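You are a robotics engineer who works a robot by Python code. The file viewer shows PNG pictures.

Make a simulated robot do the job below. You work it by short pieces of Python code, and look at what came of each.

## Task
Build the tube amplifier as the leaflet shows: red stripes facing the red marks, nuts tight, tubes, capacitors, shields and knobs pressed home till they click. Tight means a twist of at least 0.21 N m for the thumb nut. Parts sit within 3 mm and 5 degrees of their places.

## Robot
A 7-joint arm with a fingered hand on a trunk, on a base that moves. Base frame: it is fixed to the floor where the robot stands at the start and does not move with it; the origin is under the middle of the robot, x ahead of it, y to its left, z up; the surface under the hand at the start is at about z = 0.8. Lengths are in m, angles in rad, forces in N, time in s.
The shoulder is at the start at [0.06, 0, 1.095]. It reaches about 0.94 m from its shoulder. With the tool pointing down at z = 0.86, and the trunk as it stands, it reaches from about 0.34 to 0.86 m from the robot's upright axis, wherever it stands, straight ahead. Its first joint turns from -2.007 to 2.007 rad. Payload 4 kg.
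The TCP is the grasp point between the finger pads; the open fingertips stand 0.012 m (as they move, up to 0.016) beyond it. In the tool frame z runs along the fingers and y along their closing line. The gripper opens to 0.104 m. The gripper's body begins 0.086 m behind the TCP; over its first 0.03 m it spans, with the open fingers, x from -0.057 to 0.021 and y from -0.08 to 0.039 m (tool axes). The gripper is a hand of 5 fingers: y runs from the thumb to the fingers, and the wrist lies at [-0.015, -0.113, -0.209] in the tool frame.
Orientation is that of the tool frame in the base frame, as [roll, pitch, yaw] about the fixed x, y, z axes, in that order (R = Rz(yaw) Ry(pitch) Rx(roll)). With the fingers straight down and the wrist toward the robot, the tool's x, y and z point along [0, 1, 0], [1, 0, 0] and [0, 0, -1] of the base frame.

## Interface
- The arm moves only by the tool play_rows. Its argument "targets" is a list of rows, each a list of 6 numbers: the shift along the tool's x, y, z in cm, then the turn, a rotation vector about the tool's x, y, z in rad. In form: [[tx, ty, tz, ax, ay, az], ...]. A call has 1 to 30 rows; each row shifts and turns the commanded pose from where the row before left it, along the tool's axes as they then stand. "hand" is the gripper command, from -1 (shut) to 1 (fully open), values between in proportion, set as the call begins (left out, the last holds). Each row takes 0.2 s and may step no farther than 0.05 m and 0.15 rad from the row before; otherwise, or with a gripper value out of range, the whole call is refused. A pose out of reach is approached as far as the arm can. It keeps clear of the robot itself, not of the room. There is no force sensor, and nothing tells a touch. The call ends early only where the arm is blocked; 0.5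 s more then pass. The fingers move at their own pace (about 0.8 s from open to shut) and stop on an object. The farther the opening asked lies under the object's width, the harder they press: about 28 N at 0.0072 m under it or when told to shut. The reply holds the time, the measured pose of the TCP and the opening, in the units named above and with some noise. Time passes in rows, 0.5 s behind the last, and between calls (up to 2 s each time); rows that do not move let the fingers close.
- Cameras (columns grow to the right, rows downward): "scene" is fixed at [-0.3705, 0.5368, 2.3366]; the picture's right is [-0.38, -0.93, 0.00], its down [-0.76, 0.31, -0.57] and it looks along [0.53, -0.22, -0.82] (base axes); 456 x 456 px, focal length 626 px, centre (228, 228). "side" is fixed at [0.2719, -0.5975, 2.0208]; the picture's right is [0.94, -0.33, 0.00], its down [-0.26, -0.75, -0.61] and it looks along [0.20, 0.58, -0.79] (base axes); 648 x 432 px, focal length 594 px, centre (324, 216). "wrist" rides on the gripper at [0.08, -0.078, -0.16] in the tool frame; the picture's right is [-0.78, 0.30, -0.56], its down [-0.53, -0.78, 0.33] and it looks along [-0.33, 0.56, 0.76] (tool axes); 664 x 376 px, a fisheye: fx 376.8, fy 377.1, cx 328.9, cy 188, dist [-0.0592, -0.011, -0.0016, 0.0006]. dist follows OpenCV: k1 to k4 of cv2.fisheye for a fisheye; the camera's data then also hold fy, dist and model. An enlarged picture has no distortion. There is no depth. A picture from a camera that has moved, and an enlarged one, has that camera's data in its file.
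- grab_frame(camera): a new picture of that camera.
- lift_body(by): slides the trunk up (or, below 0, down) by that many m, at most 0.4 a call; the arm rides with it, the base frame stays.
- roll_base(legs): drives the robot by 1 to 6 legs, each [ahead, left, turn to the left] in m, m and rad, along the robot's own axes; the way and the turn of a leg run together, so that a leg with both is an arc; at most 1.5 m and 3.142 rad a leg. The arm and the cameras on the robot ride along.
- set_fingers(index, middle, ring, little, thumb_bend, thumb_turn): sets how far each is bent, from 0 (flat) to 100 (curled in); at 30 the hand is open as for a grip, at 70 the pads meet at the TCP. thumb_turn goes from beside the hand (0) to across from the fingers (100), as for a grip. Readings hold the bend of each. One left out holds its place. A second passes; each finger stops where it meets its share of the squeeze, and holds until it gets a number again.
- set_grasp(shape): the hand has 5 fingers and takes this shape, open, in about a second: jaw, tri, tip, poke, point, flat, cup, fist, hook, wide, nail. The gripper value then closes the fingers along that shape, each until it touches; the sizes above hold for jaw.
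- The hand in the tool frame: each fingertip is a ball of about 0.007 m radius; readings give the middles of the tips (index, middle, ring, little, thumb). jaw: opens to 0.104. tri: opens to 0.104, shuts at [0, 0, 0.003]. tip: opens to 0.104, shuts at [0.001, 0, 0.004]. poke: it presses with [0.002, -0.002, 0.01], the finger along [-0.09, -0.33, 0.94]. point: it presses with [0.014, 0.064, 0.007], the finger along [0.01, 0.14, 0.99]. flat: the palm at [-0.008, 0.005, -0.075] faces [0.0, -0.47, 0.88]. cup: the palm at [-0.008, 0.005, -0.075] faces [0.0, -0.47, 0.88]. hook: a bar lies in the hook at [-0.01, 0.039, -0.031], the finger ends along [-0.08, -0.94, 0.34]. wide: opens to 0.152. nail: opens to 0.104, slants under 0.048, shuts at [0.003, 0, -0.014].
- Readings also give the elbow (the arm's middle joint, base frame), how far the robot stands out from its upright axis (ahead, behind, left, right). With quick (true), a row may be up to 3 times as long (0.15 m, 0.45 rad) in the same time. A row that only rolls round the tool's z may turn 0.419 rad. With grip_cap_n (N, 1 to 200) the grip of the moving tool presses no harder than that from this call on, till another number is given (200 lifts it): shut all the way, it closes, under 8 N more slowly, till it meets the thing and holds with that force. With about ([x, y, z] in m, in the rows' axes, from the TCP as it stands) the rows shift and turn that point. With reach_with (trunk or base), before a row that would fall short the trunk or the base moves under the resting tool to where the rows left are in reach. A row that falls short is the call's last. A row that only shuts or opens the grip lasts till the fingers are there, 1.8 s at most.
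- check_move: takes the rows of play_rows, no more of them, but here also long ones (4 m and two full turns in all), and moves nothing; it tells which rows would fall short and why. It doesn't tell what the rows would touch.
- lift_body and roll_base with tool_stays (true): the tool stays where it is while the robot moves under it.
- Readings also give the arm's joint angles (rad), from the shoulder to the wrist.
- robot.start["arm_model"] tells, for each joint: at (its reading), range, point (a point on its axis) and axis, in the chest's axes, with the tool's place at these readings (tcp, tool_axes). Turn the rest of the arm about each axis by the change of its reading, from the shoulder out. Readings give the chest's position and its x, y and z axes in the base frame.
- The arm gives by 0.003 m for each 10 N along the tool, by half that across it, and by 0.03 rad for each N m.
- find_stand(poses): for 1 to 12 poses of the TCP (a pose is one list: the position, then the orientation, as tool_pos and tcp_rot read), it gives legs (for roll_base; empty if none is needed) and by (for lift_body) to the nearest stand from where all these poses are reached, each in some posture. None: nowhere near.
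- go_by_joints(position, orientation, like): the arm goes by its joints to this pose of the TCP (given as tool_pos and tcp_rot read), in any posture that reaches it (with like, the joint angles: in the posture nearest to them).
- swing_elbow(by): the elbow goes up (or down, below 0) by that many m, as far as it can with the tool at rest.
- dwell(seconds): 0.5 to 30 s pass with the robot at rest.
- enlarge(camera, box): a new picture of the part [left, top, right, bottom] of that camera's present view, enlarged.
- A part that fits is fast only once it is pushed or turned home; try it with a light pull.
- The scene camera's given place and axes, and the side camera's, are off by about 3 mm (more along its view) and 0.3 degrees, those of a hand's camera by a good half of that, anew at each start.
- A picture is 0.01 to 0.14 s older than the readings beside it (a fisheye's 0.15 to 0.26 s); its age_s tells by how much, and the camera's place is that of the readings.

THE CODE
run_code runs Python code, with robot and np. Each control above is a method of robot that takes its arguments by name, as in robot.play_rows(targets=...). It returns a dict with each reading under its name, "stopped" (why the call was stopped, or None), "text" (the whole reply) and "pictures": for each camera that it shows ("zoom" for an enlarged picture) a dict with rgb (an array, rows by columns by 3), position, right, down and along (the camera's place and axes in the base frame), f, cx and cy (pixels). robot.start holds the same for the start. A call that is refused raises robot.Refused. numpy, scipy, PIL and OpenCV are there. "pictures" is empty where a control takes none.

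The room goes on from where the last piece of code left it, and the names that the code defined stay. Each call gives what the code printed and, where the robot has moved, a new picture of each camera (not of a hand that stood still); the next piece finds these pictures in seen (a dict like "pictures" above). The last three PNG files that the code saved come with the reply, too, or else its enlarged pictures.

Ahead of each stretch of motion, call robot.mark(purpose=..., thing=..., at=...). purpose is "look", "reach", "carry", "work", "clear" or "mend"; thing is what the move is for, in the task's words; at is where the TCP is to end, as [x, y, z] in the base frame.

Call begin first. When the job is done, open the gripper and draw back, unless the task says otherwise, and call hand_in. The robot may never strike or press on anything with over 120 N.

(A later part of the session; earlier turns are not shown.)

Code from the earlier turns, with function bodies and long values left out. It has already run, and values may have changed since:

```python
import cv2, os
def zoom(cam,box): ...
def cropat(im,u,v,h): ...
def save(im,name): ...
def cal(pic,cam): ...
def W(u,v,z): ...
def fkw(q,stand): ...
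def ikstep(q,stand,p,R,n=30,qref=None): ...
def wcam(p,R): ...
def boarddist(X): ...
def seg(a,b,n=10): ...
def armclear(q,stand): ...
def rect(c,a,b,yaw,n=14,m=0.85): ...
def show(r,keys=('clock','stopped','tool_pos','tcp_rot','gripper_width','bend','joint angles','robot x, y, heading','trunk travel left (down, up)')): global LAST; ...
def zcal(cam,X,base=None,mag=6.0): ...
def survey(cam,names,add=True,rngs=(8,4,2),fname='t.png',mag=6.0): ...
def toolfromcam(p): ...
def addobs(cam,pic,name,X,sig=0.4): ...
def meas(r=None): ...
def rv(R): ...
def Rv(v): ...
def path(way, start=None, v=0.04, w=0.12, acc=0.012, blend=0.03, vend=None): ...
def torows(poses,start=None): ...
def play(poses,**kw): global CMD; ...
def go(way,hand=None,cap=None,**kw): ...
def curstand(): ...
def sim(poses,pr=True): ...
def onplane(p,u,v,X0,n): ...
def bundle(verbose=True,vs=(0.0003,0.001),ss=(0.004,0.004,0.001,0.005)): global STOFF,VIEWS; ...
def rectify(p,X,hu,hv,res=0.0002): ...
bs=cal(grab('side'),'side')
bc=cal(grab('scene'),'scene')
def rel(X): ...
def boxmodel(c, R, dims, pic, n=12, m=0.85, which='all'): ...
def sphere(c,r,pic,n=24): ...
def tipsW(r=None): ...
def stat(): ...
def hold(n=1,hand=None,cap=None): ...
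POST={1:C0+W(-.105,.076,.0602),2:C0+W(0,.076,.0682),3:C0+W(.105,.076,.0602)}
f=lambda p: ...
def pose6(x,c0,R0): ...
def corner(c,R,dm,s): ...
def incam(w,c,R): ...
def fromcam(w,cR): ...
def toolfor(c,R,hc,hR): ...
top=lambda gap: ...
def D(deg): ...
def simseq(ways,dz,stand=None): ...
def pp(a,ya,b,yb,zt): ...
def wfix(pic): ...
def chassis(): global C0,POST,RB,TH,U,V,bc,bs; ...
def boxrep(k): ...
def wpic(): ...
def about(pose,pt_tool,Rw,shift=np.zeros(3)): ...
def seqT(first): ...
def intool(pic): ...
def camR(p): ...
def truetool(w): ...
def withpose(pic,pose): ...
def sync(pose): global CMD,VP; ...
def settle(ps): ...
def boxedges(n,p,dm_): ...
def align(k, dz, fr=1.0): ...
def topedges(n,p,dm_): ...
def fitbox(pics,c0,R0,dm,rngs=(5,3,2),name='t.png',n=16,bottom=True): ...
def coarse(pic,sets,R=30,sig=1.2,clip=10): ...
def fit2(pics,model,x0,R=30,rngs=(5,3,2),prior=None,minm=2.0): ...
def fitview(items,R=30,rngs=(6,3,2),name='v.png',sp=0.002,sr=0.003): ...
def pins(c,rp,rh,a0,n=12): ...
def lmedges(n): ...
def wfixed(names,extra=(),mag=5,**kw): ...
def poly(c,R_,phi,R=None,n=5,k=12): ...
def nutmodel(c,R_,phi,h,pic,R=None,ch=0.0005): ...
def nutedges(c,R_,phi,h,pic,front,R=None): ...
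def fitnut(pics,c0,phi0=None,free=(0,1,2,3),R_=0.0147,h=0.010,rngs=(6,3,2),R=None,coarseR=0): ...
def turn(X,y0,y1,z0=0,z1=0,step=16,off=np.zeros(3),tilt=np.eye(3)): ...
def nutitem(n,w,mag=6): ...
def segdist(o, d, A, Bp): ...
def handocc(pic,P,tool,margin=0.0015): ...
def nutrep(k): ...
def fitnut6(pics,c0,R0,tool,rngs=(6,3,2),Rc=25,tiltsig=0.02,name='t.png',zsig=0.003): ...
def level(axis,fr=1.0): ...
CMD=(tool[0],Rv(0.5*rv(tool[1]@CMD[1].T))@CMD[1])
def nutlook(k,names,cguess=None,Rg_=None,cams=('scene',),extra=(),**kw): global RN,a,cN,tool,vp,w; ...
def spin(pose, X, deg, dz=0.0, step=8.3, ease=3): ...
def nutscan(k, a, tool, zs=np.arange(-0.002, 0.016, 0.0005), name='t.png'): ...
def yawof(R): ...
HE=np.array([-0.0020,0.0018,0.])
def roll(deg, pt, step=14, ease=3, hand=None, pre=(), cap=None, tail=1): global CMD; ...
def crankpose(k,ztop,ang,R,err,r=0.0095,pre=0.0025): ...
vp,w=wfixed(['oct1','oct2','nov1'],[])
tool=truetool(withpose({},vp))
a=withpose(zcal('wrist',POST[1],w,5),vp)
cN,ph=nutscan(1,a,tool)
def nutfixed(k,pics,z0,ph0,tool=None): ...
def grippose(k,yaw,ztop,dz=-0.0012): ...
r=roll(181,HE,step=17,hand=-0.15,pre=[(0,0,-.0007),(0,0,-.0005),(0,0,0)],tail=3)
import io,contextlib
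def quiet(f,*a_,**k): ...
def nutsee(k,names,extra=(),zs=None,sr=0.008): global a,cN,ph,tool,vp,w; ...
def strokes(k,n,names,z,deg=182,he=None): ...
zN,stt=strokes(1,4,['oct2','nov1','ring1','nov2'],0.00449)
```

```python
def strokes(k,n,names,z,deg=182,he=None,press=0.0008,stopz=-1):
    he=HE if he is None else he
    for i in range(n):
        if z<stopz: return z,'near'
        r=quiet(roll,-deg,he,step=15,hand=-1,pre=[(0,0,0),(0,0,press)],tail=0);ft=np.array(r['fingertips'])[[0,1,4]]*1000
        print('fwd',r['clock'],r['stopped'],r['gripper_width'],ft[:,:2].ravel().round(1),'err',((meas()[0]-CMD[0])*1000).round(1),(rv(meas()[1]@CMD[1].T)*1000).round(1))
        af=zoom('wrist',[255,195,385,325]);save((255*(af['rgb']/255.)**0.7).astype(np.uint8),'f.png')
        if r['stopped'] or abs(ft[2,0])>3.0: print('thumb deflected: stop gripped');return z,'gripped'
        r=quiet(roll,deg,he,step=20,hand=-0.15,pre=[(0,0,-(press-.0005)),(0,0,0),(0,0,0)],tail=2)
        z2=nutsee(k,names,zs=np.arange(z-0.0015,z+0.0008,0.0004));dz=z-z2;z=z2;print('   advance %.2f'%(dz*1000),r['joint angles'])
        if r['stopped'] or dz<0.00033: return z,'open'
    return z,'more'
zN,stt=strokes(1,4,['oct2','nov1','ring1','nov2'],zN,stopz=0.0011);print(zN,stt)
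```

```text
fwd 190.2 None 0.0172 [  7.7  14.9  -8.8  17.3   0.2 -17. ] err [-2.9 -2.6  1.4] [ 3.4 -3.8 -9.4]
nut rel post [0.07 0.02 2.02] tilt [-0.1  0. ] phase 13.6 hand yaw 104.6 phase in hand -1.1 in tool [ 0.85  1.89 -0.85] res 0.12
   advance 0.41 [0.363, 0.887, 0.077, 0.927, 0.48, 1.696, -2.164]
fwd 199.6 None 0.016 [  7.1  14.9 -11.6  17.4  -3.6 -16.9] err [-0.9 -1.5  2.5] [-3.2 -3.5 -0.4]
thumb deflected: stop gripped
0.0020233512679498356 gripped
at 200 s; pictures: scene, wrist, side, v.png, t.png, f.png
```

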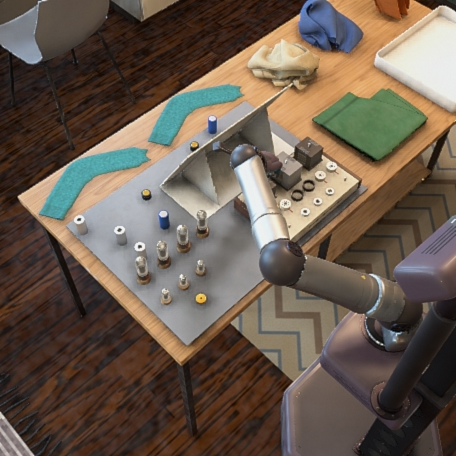

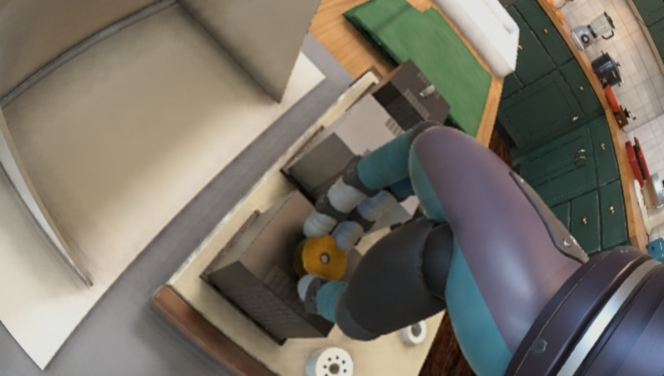

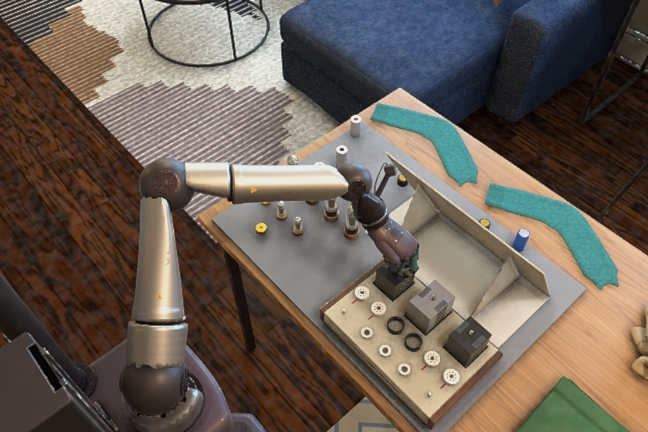

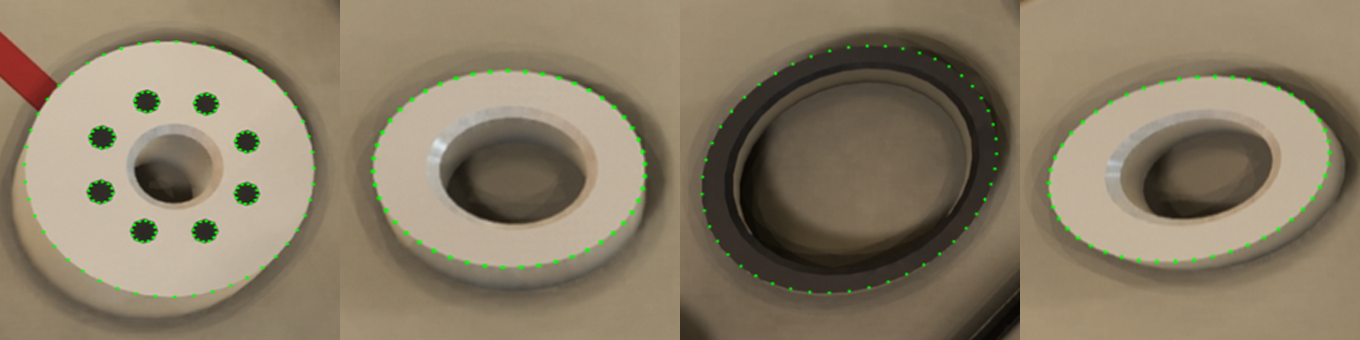

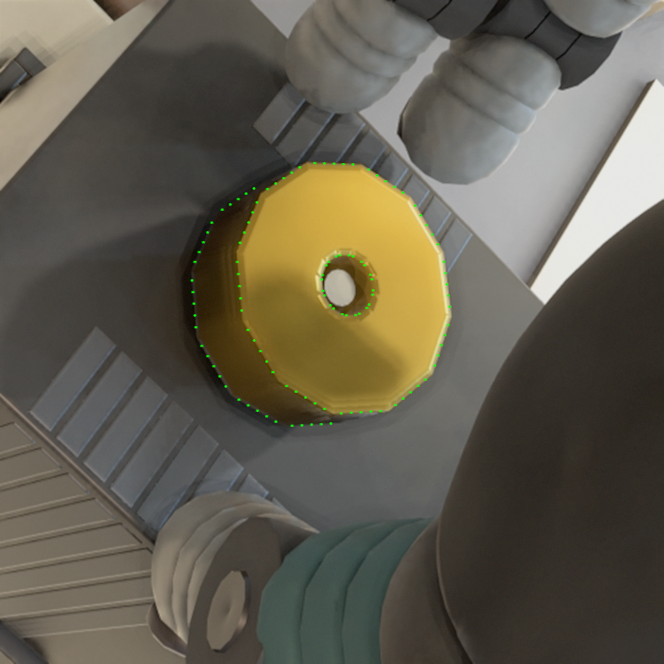

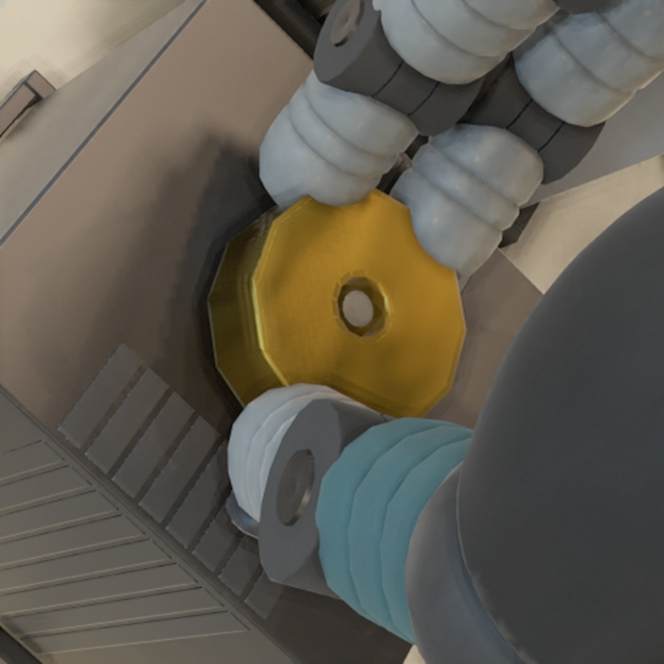

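```python
NM1=['oct2','nov1','ring1','nov2']
def back(k,deg,names,z,shift=np.zeros(3),he=None):
    he=HE if he is None else he;s=CMD[1].T@np.array(shift)
    r=quiet(roll,deg,he,step=20,hand=-0.15,pre=[s/2,s/2,(0,0,0)],tail=2)
    z2=nutsee(k,names,zs=np.arange(z-0.0015,z+0.0008,0.0004));print('   advance %.2f'%((z-z2)*1000),r['joint angles'],r['stopped']);return z2
zN=back(1,182,NM1,zN,W(0.0003,-0.0009,0.0003))
```

```text
nut rel post [ 0.   -0.03  1.45] tilt [-0.2  0.1] phase 15.4 hand yaw 104.5 phase in hand 0.8 in tool [-1.05  1.41 -0.81] res 0.1
   advance 0.57 [0.375, 0.888, 0.101, 0.93, 0.464, 1.695, -2.161] None
at 204 s; pictures: scene, wrist, side, v.png, t.png
```

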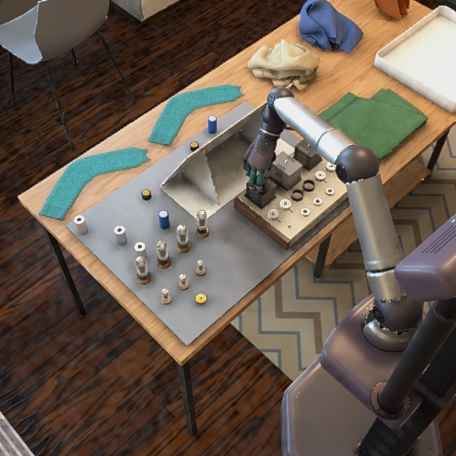

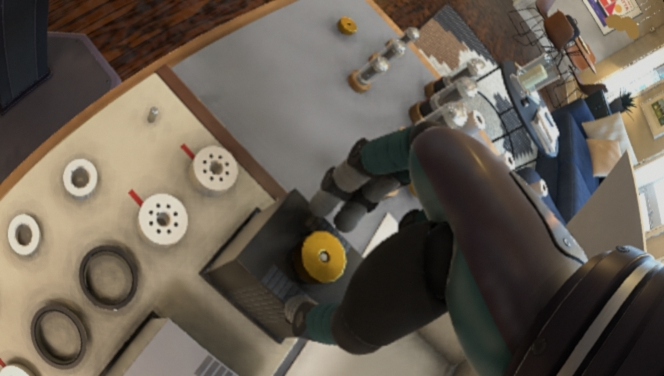

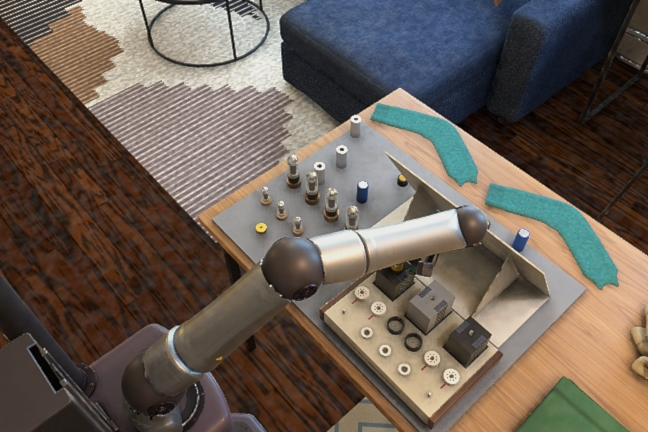

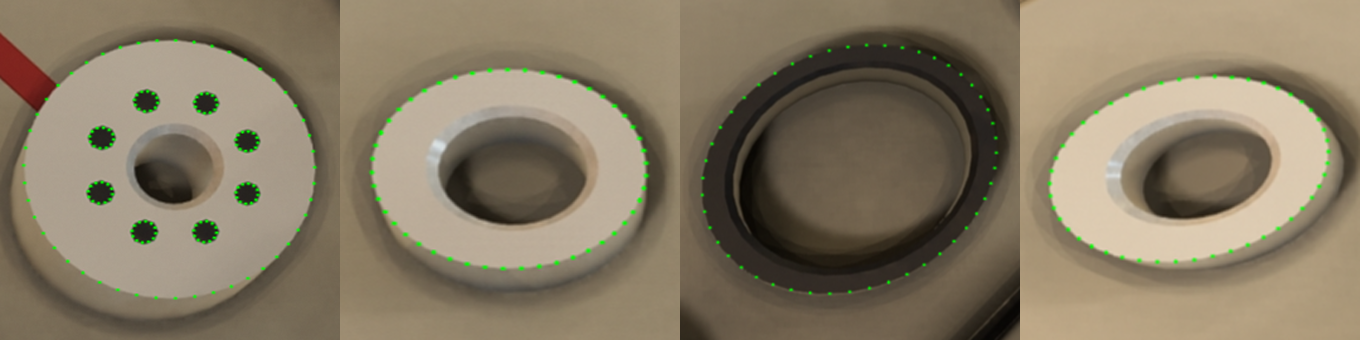

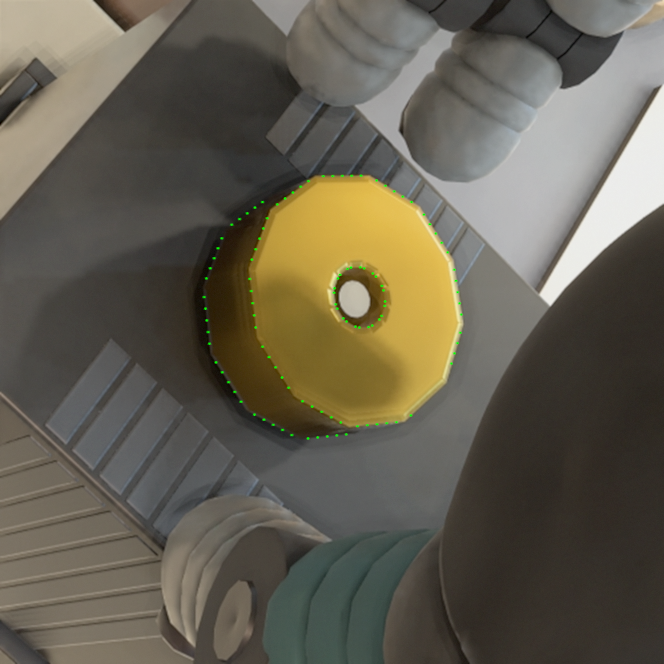

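```python
def fwd(deg,he=None,press=0.0005,shift=np.zeros(3),step=15,tail=0):
    he=HE if he is None else he;s=CMD[1].T@np.array(shift)
    r=quiet(roll,-deg,he,step=step,hand=-1,pre=[(0,0,0),s+[0,0,press]],tail=tail);ft=np.array(r['fingertips'])[[0,1,4]]*1000
    tq=ft[2,0]-ft[:2,0].mean()
    print('fwd',r['clock'],r['stopped'],r['gripper_width'],ft[:,:2].ravel().round(1),'twist %.1f'%tq,'err',((meas()[0]-CMD[0])*1000).round(1),(rv(meas()[1]@CMD[1].T)*1000).round(1))
    af=zoom('wrist',[255,195,385,325]);save((255*(af['rgb']/255.)**0.7).astype(np.uint8),'f.png');return tq,r
def run(k,n,names,z,deg=182):
    for i in range(n):
        o=(tool[1].T@(cN-tool[0]));sh=tool[1]@np.array([o[0]+0.0002,o[1]-0.0015,0])*0.5
        tq,r=fwd(deg,shift=sh)
        if r['stopped'] or tq<-3.5: return z,'gripped'
        z2=back(k,deg,names,z);dz=z-z2;z=z2
        if LAST['stopped'] or dz<0.00033: return z,'open'
    return z,'more'
zN,stt=run(1,2,NM1,zN);print(zN,stt)
```

```text
fwd 209.4 None 0.0048 [ 12.    6.2 -11.5  13.8  12.3   3. ] twist 12.1 err [ 4.6 -1.7  4.5] [ -3.6 -23.5   7.5]
nut rel post [ 0.01 -0.01  1.39] tilt [-0.1  0. ] phase 13.4 hand yaw 104.8 phase in hand -1.5 in tool [-0.85  1.42 -0.97] res 0.11
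   advance 0.06 [0.387, 0.892, 0.129, 0.929, 0.443, 1.689, -2.15] None
0.0013944145448473444 open
at 214 s; pictures: scene, wrist, side, f.png, v.png, t.png
```

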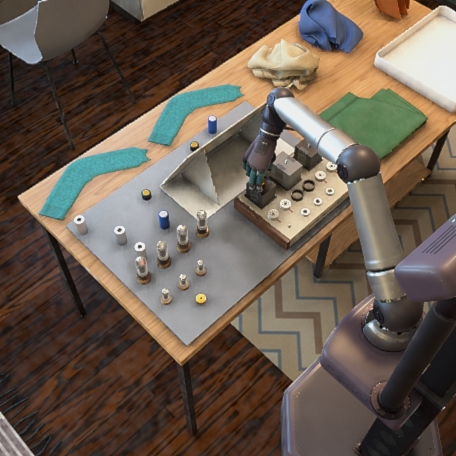

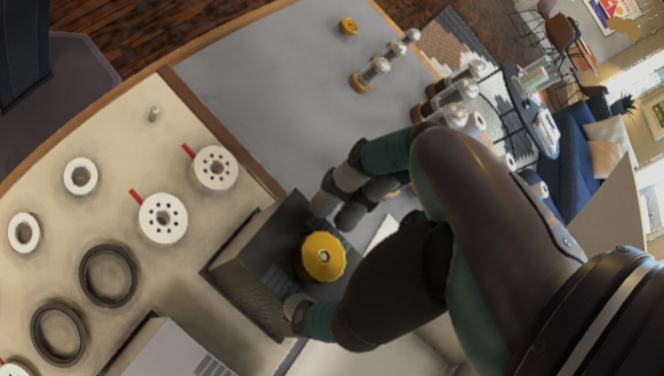

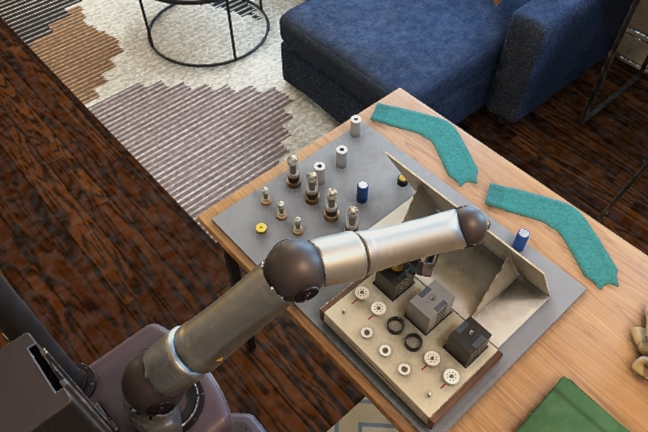

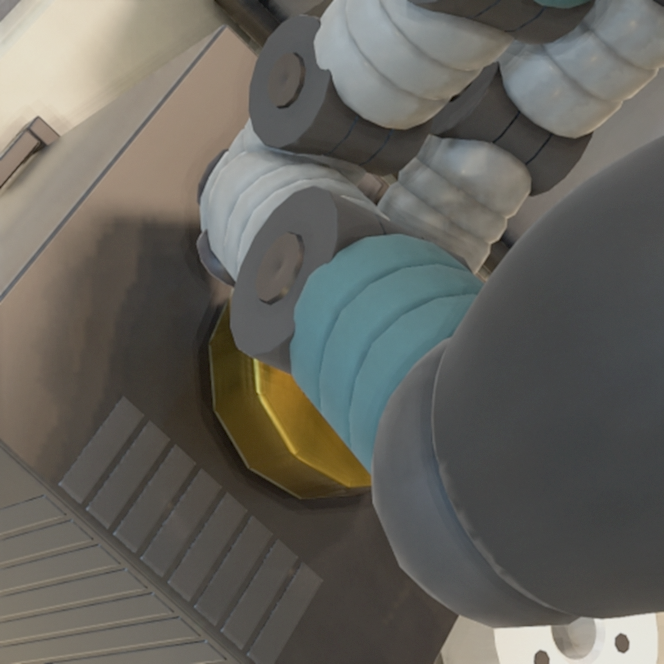

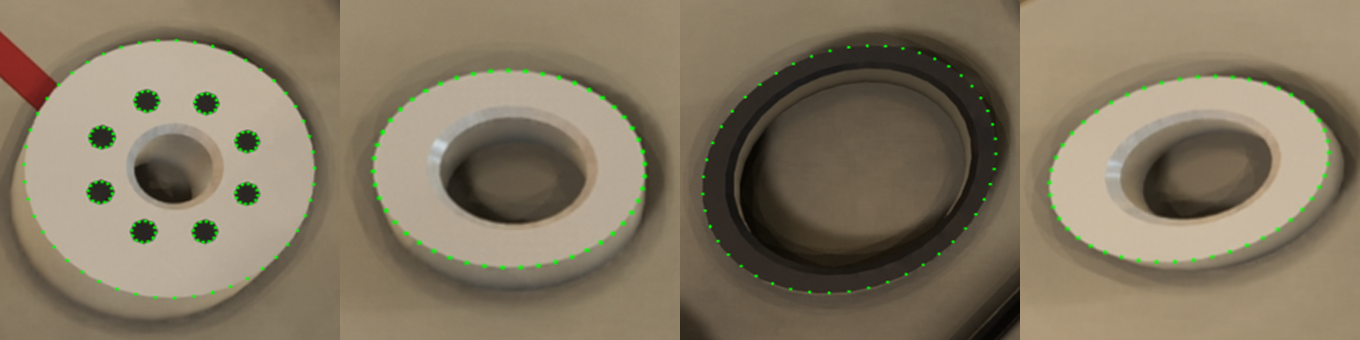

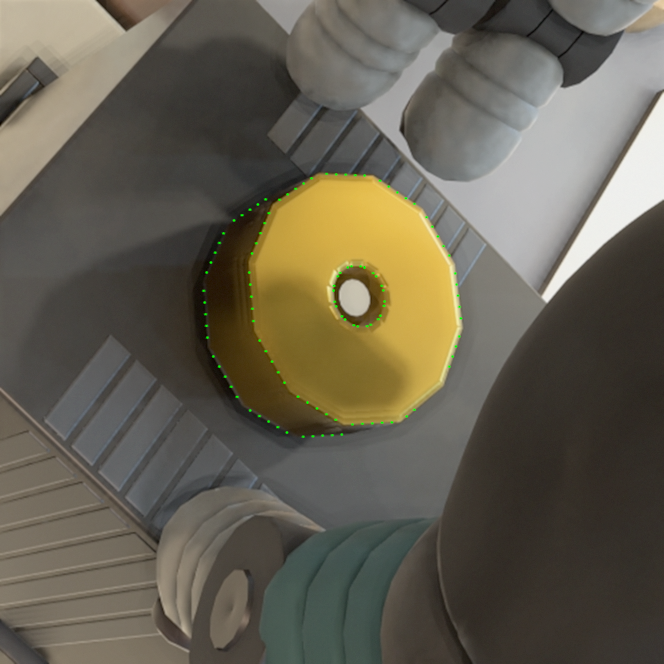

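```python
def yawerr(names,k=1,zs=None):
    global vp,w,tool,a,cN,ph
    vp,w=quiet(wfixed,names,(),sr=0.02,R=45);tool=truetool(withpose({},vp));e=rv(tool[1]@CMD[1].T)*1000;d=CMD[1].T@(tool[0]-CMD[0])*1000
    a=withpose(cal(zoom('wrist',[255,195,385,325]),'wrist'),vp);cN,ph=nutscan(k,a,tool,zs=np.arange(0.0005,0.0022,0.0004) if zs is None else zs)
    print('  arm rot err mrad',e.round(2),'pos err tool mm',d.round(2),'tips',(np.array(LAST['fingertips'])[[0,1,4],:2]*1000).ravel().round(1),LAST['gripper_width']);return e
o=(tool[1].T@(cN-tool[0]));sh=tool[1]@np.array([o[0]+0.0002,o[1]-0.0015,0.0003])
r=quiet(play,[(CMD[0]+sh,CMD[1])]);r=quiet(hold,1,hand=-1);e0=yawerr(NM1)
r=quiet(roll,-14,HE,step=4,ease=1,tail=3);e1=yawerr(NM1)
```

```text
nut rel post [ 0.01 -0.02  1.24] tilt [-0.  0.] phase 13.1 hand yaw 105.2 phase in hand -2.1 in tool [-0.06  1.5  -1.63] res 0.15
  arm rot err mrad [-2.88  6.03 -1.98] pos err tool mm [-0.69  1.19 -0.31] tips [  9.9  16.2  -8.1  18.3   0.1 -17.6] 0.0197
nut rel post [ 0.04 -0.05  1.36] tilt [ 0. -0.] phase 12.8 hand yaw 91.4 phase in hand 11.4 in tool [-0.81  1.7  -1.84] res 0.15
  arm rot err mrad [1.27 6.15 1.78] pos err tool mm [ 0.25  0.64 -0.23] tips [ 10.8  14.   -9.6  17.7  -3.8 -17.1] 0.0162
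at 217 s; pictures: scene, wrist, side, v.png, t.png
```

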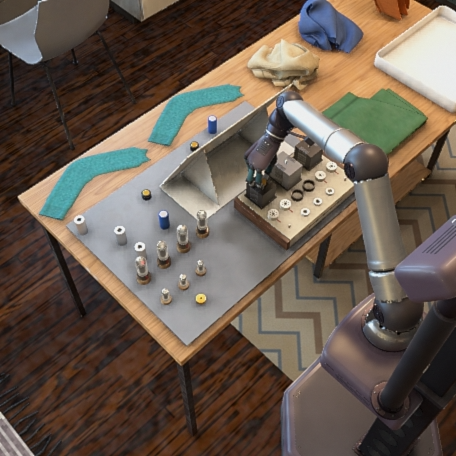

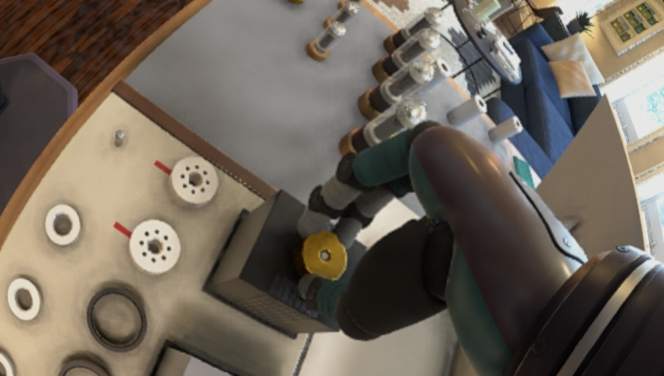

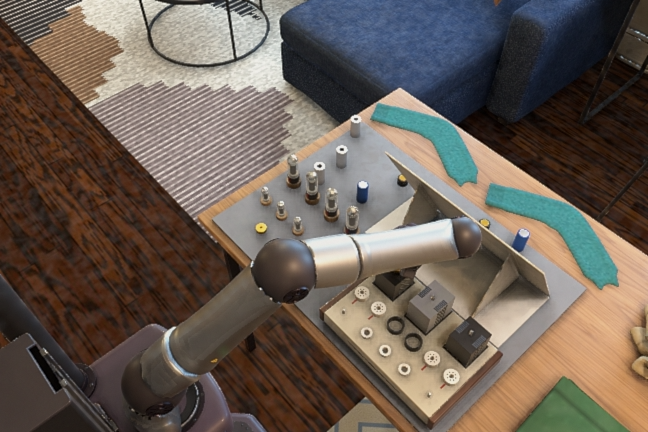

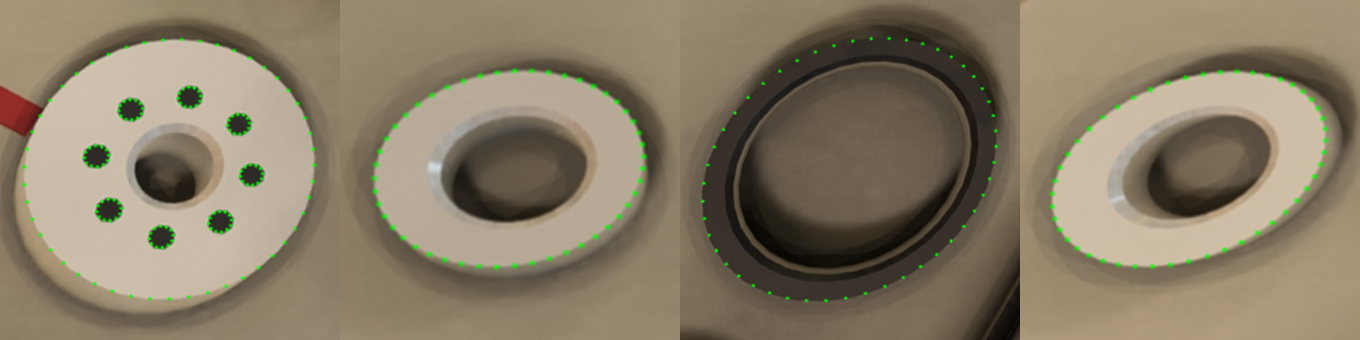

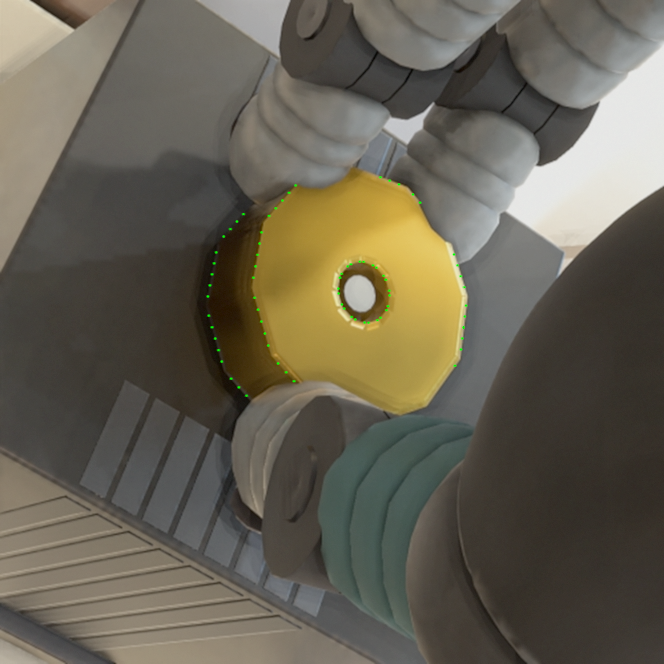

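```python
r=quiet(roll,-12,HE,step=4,ease=1,tail=3);e2=yawerr(['oct1','oct2','nov1','ring1'])
```

```text
nut rel post [0.01 0.   1.27] tilt [-0.  0.] phase 1.8 hand yaw 79.7 phase in hand 12.1 in tool [-0.98  1.48 -1.91] res 0.11
  arm rot err mrad [-1.26  9.97  7.22] pos err tool mm [ 0.46  0.58 -0.07] tips [  7.2  15.6  -9.6  17.3  -1.8 -16.9] 0.0159
at 218 s; pictures: scene, wrist, side, v.png, t.png
```

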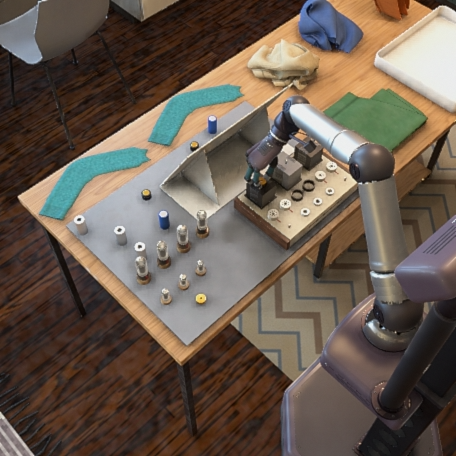

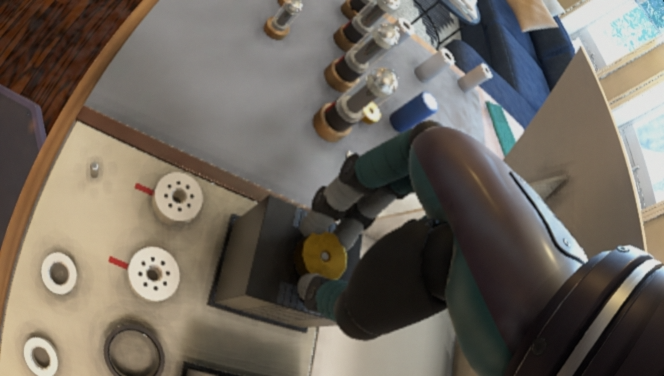

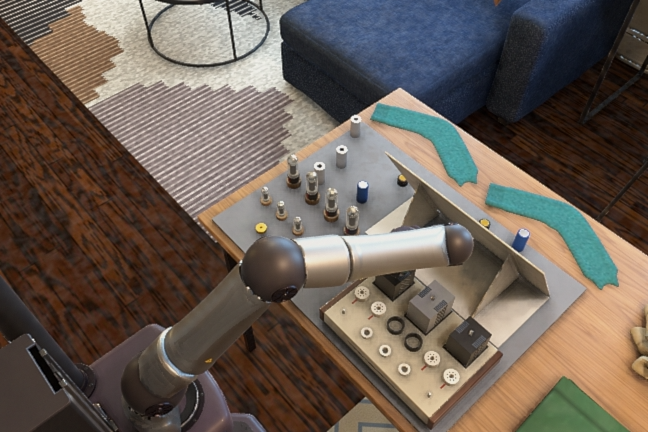

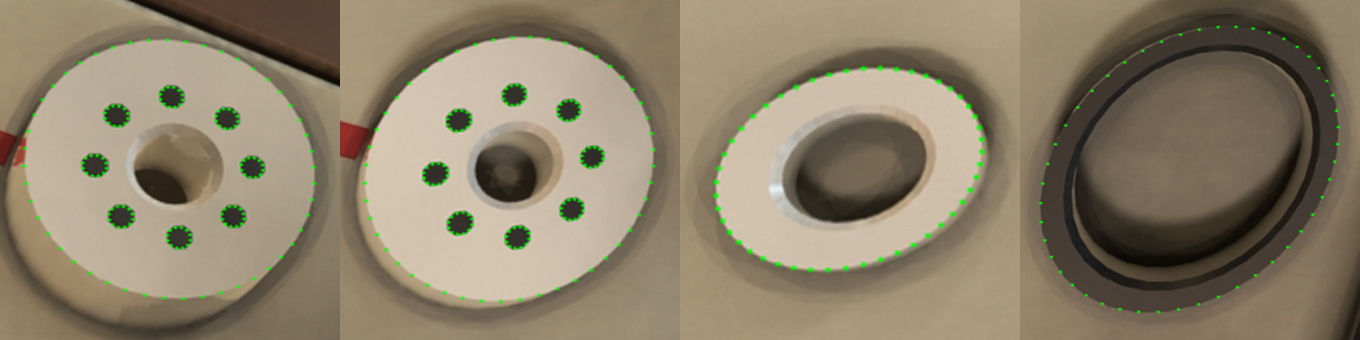

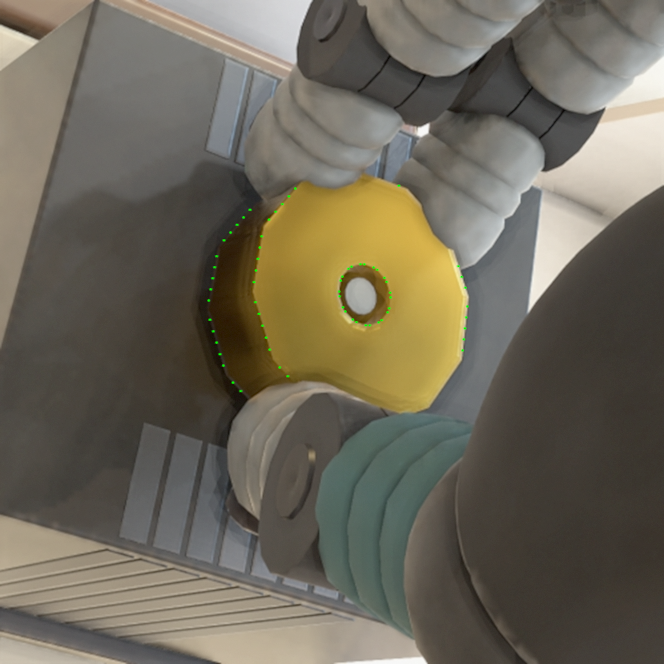

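```python
r=quiet(roll,-12,HE,step=4,ease=1,tail=3);e3=yawerr(['oct1','oct2','nov1','ring1'])
```

```text
nut rel post [0.01 0.   0.58] tilt [-0.  0.] phase 0.1 hand yaw 67.5 phase in hand -7.4 in tool [-4.59 -9.96 -1.28] res 0.37
  arm rot err mrad [-15.52 -22.96   3.31] pos err tool mm [ 4.09 11.67  0.25] tips [ 2.   6.7 -7.2  9.4 10.8 11.3] 0.0069
at 222 s; pictures: scene, wrist, side, v.png, t.png
```

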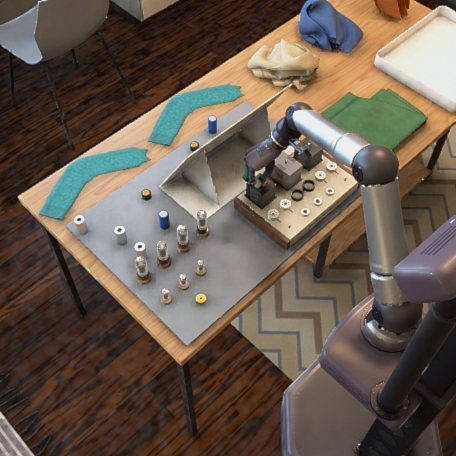

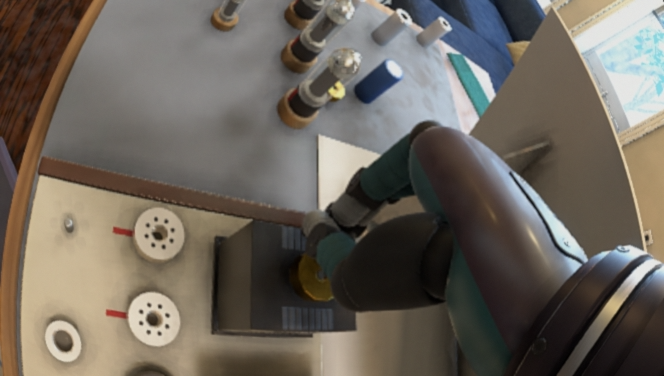

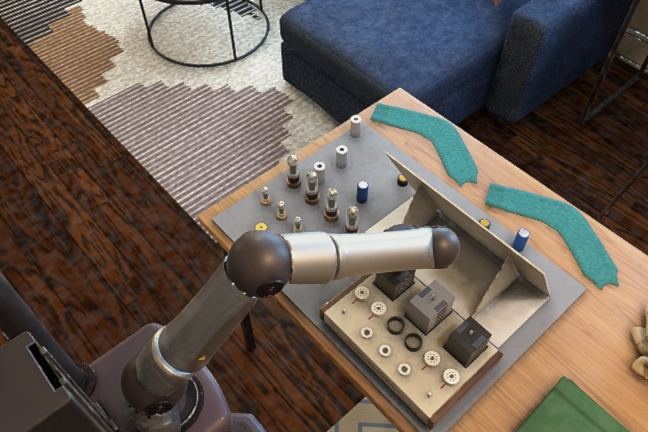

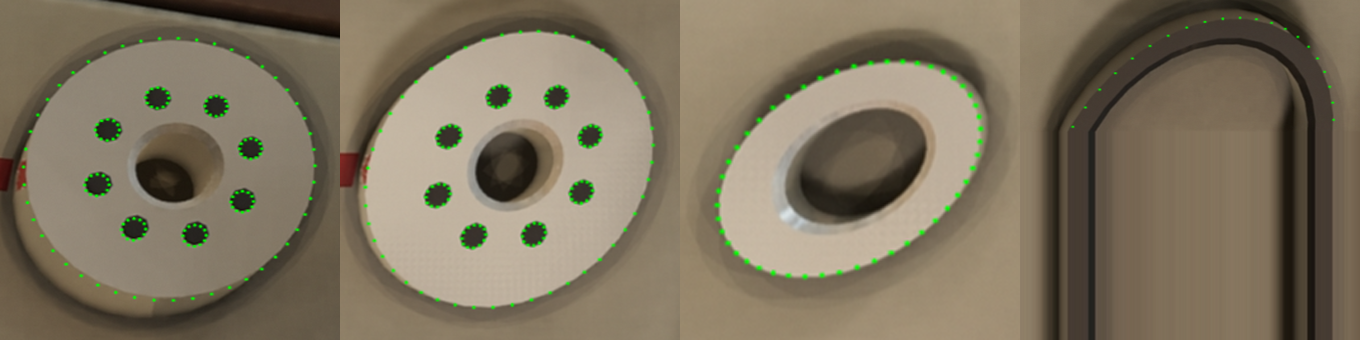

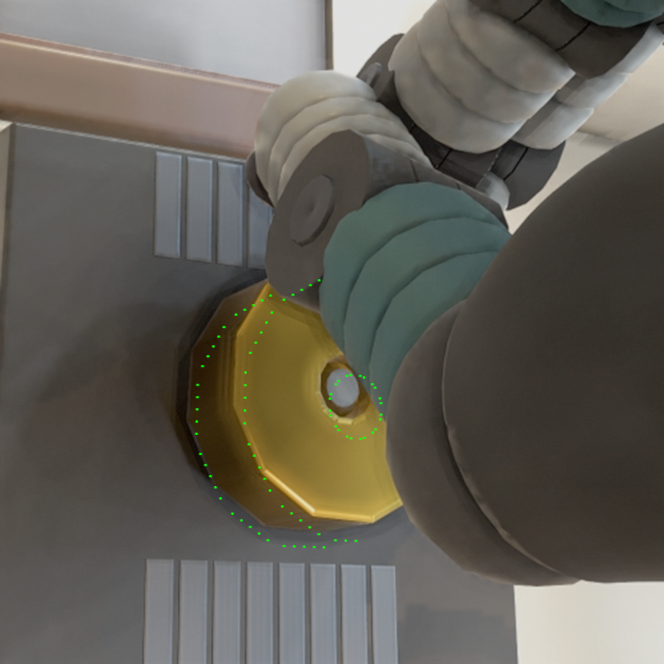

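```python
print(LAST['text'])
r=quiet(hold,1,hand=-0.15);print(r['clock']);e4=yawerr(['oct1','oct2','nov1'])
```

```text
clock: 219.9
tool_pos: [0.6491, 0.0203, 0.9333]
tcp_rot: [3.137, -0.005, 3.136]
gripper_width: 0.0069
shape: tri
bend: [70.0, 70.0, 100.0, 100.0, 77.0, 98.0]
fingertips: [[0.002, 0.0067, 0.0025], [-0.0072, 0.0094, 0.0018], [-0.0253, -0.0045, -0.066], [-0.037, -0.0053, -0.0702], [0.0108, 0.0113, -0.0073]]
joint angles: [0.415, 0.681, 0.075, 1.295, 0.654, 1.23, -1.775]
elbow: [0.3524, -0.1174, 1.275]
joints allow a turn about the tool's z of: [3.84, -1.222]
trunk travel left (down, up): [-0.582, 0.408]
robot x, y, heading: [0.0797, -0.1352, 0.386]
stands out: [0.656, 0.277, 0.278, 0.276]
chest position: [0.0675, -0.1295, 1.0029]
chest axes: [[0.9258, 0.3779, 0.0047], [-0.3779, 0.9258, -0.0092], [-0.0078, 0.0067, 0.9999]]
225.6
nut rel post [-0.1  -0.38  2.03] tilt [-0.  -0.5] phase 27.1 hand yaw 67.0 phase in hand -9.9 in tool [ 0.19  0.97 -1.36] res 0.15
  arm rot err mrad [-2.53 -4.29 -5.44] pos err tool mm [-0.3   0.73 -1.37] tips [  9.   29.4  -9.1  29.3  -0.4 -30.7] 0.0467
at 226 s; pictures: scene, wrist, side, v.png, t.png
```

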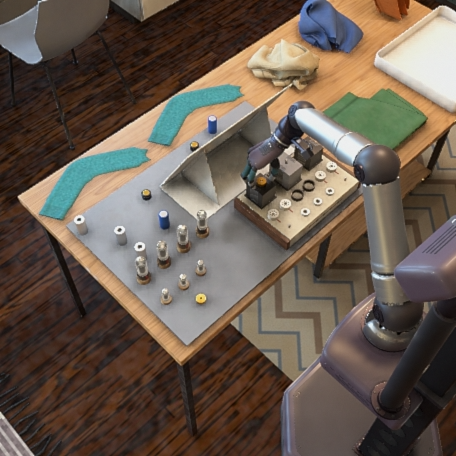

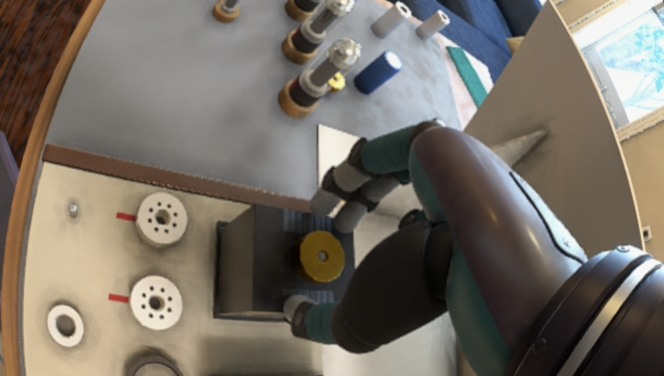

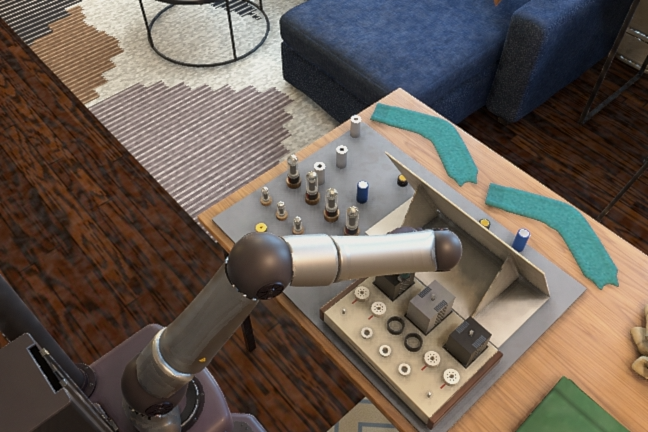

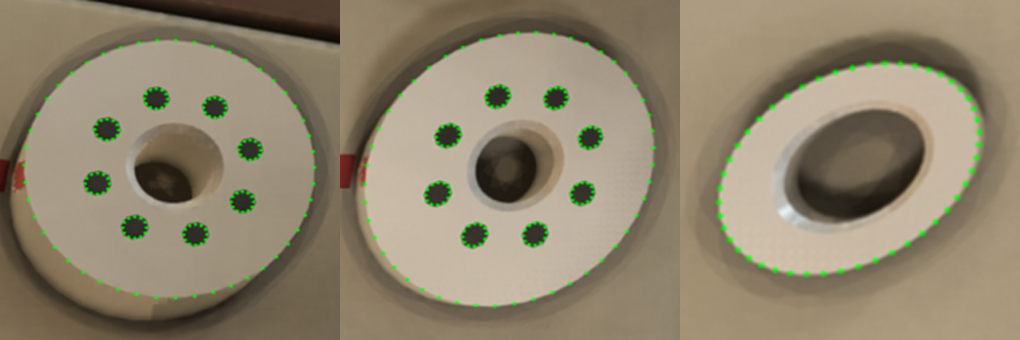

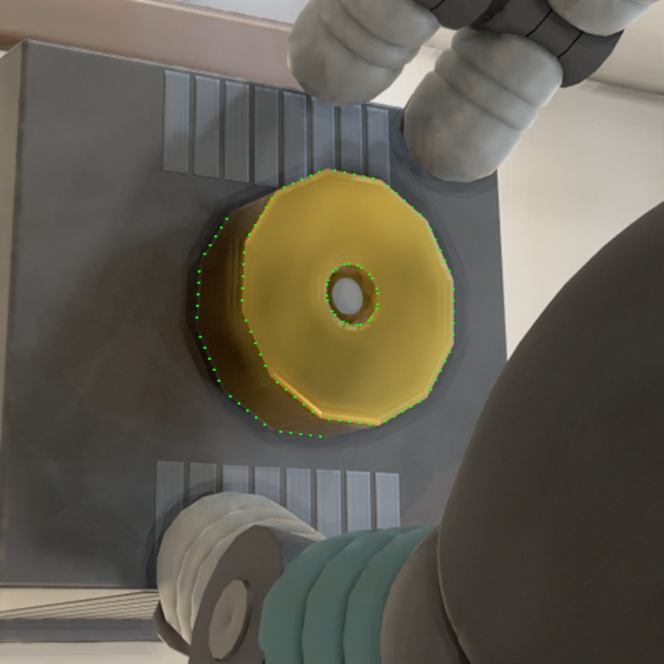

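```python
o=survey('side',['oct1','oct4','nov1','nov3'],add=False,rngs=(6,3,2),fname='a.png')
for nm in (['oct1','oct2','nov1','ring1'],):
    vp,w=wfixed(nm,['T1s'],sr=0.01);tool=truetool(withpose({},vp));a=withpose(cal(zoom('wrist',[255,195,385,325]),'wrist'),vp);cN,ph=nutscan(1,a,tool,zs=np.arange(0.0005,0.0026,0.0004))
c=zcal('scene',POST[1],bc);b=zcal('side',POST[1],bs)
save(np.hstack([cv2.resize(cropat(b['rgb'],324,216,100),(600,600),interpolation=cv2.INTER_CUBIC),cv2.resize(cropat(c['rgb'],228,228,80),(600,600),interpolation=cv2.INTER_CUBIC)]),'b.png')
```

```text
side oct1 [ 0.1  -0.15] 16.01 0.05 True
side oct4 [ 0.19 -0.2 ] 16.02 0.06 True
side nov1 [ 0.11 -0.17] 12.23 0.04 True
side nov3 [ 0.14 -0.21] 12.23 0.05 True
  view fix mm [ 2.7  0.2 -1.8] mrad [ 2.7  3.8 -0.7] res 0.38
  true tool uvz [0.2361 0.6103 0.9331] vs cmd [-0.2  1.   0.7] mrad [ 0.1  5.  -4.8]
nut rel post [0.26 0.01 1.49] tilt [-0.  0.] phase 27.2 hand yaw 67.0 phase in hand -9.9 in tool [ 0.27  0.9  -1.52] res 0.15
at 226 s; pictures: v.png, t.png, b.png
```

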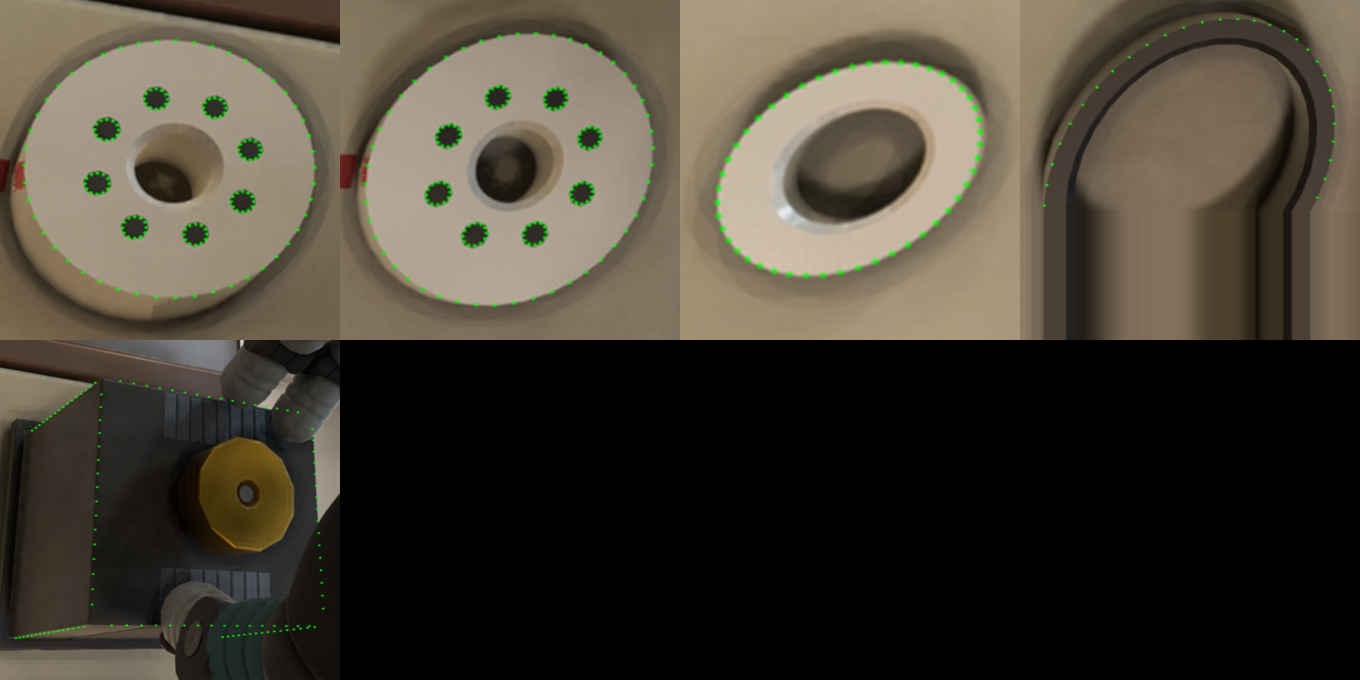

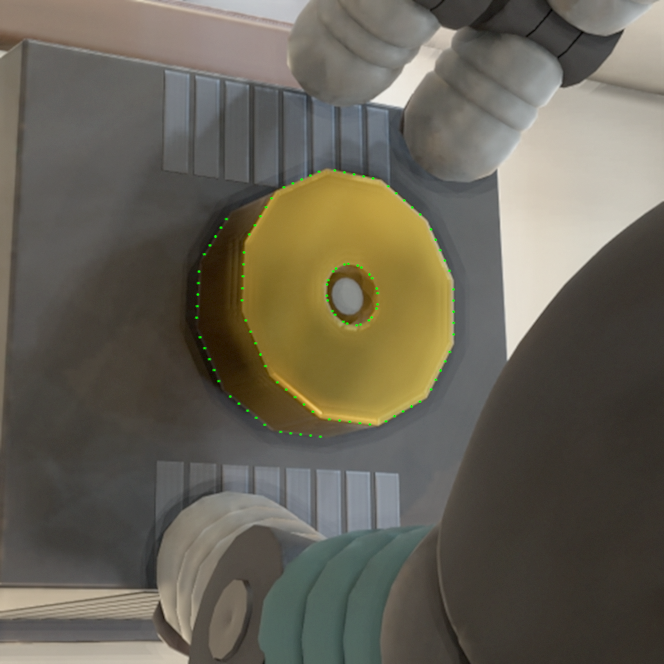

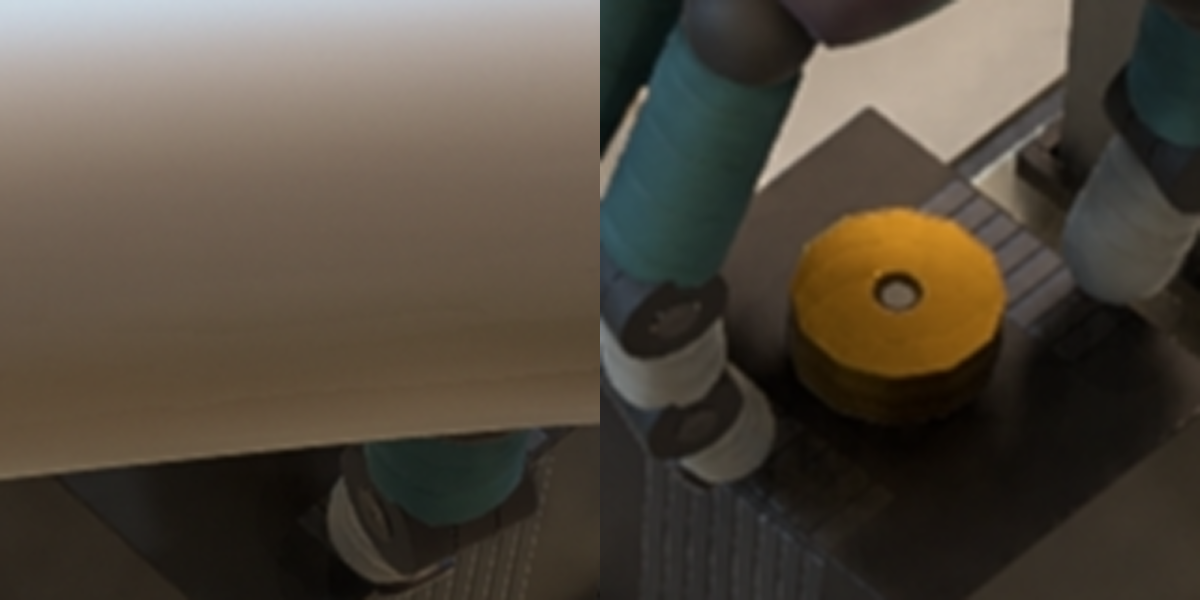

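```python
o=(tool[1].T@(cN-tool[0]));sh=tool[1]@np.array([o[0]+0.0002,o[1]-0.0015,o[2]+0.0030]);s=CMD[1].T@sh
r=quiet(roll,20,HE,step=10,ease=2,pre=[s],tail=0);r=quiet(hold,1,hand=-1);e0=yawerr(['oct1','oct2','nov1','ring1'])
r=quiet(roll,-17,HE,step=5,ease=1,tail=3);e1=yawerr(['oct1','oct2','nov1','ring1']);print(LAST['fingertips'])
```

```text
nut rel post [ 0.2  -0.05  1.4 ] tilt [-0.   0.1] phase 27.1 hand yaw 87.3 phase in hand -0.1 in tool [-0.05  1.47 -4.08] res 0.12
  arm rot err mrad [-1.83  3.38 -0.68] pos err tool mm [-1.12  1.01  0.5 ] tips [  9.   16.4  -9.5  18.3   0.4 -17.1] 0.0205
nut rel post [ 0.01 -0.11  1.49] tilt [ 0.  -0.1] phase 26.7 hand yaw 70.4 phase in hand -13.7 in tool [-1.73  1.4  -3.74] res 0.18
  arm rot err mrad [-1.45  4.19  2.13] pos err tool mm [0.83 0.96 0.07] tips [  8.3  13.9  -7.7  17.8  -4.2 -16.8] 0.0166
[[0.0083, 0.0139, 0.003], [-0.0077, 0.0178, 0.0039], [-0.0251, -0.0037, -0.0654], [-0.0371, -0.0066, -0.0706], [-0.0042, -0.0168, 0.0027]]
at 231 s; pictures: scene, wrist, side, v.png, t.png
```

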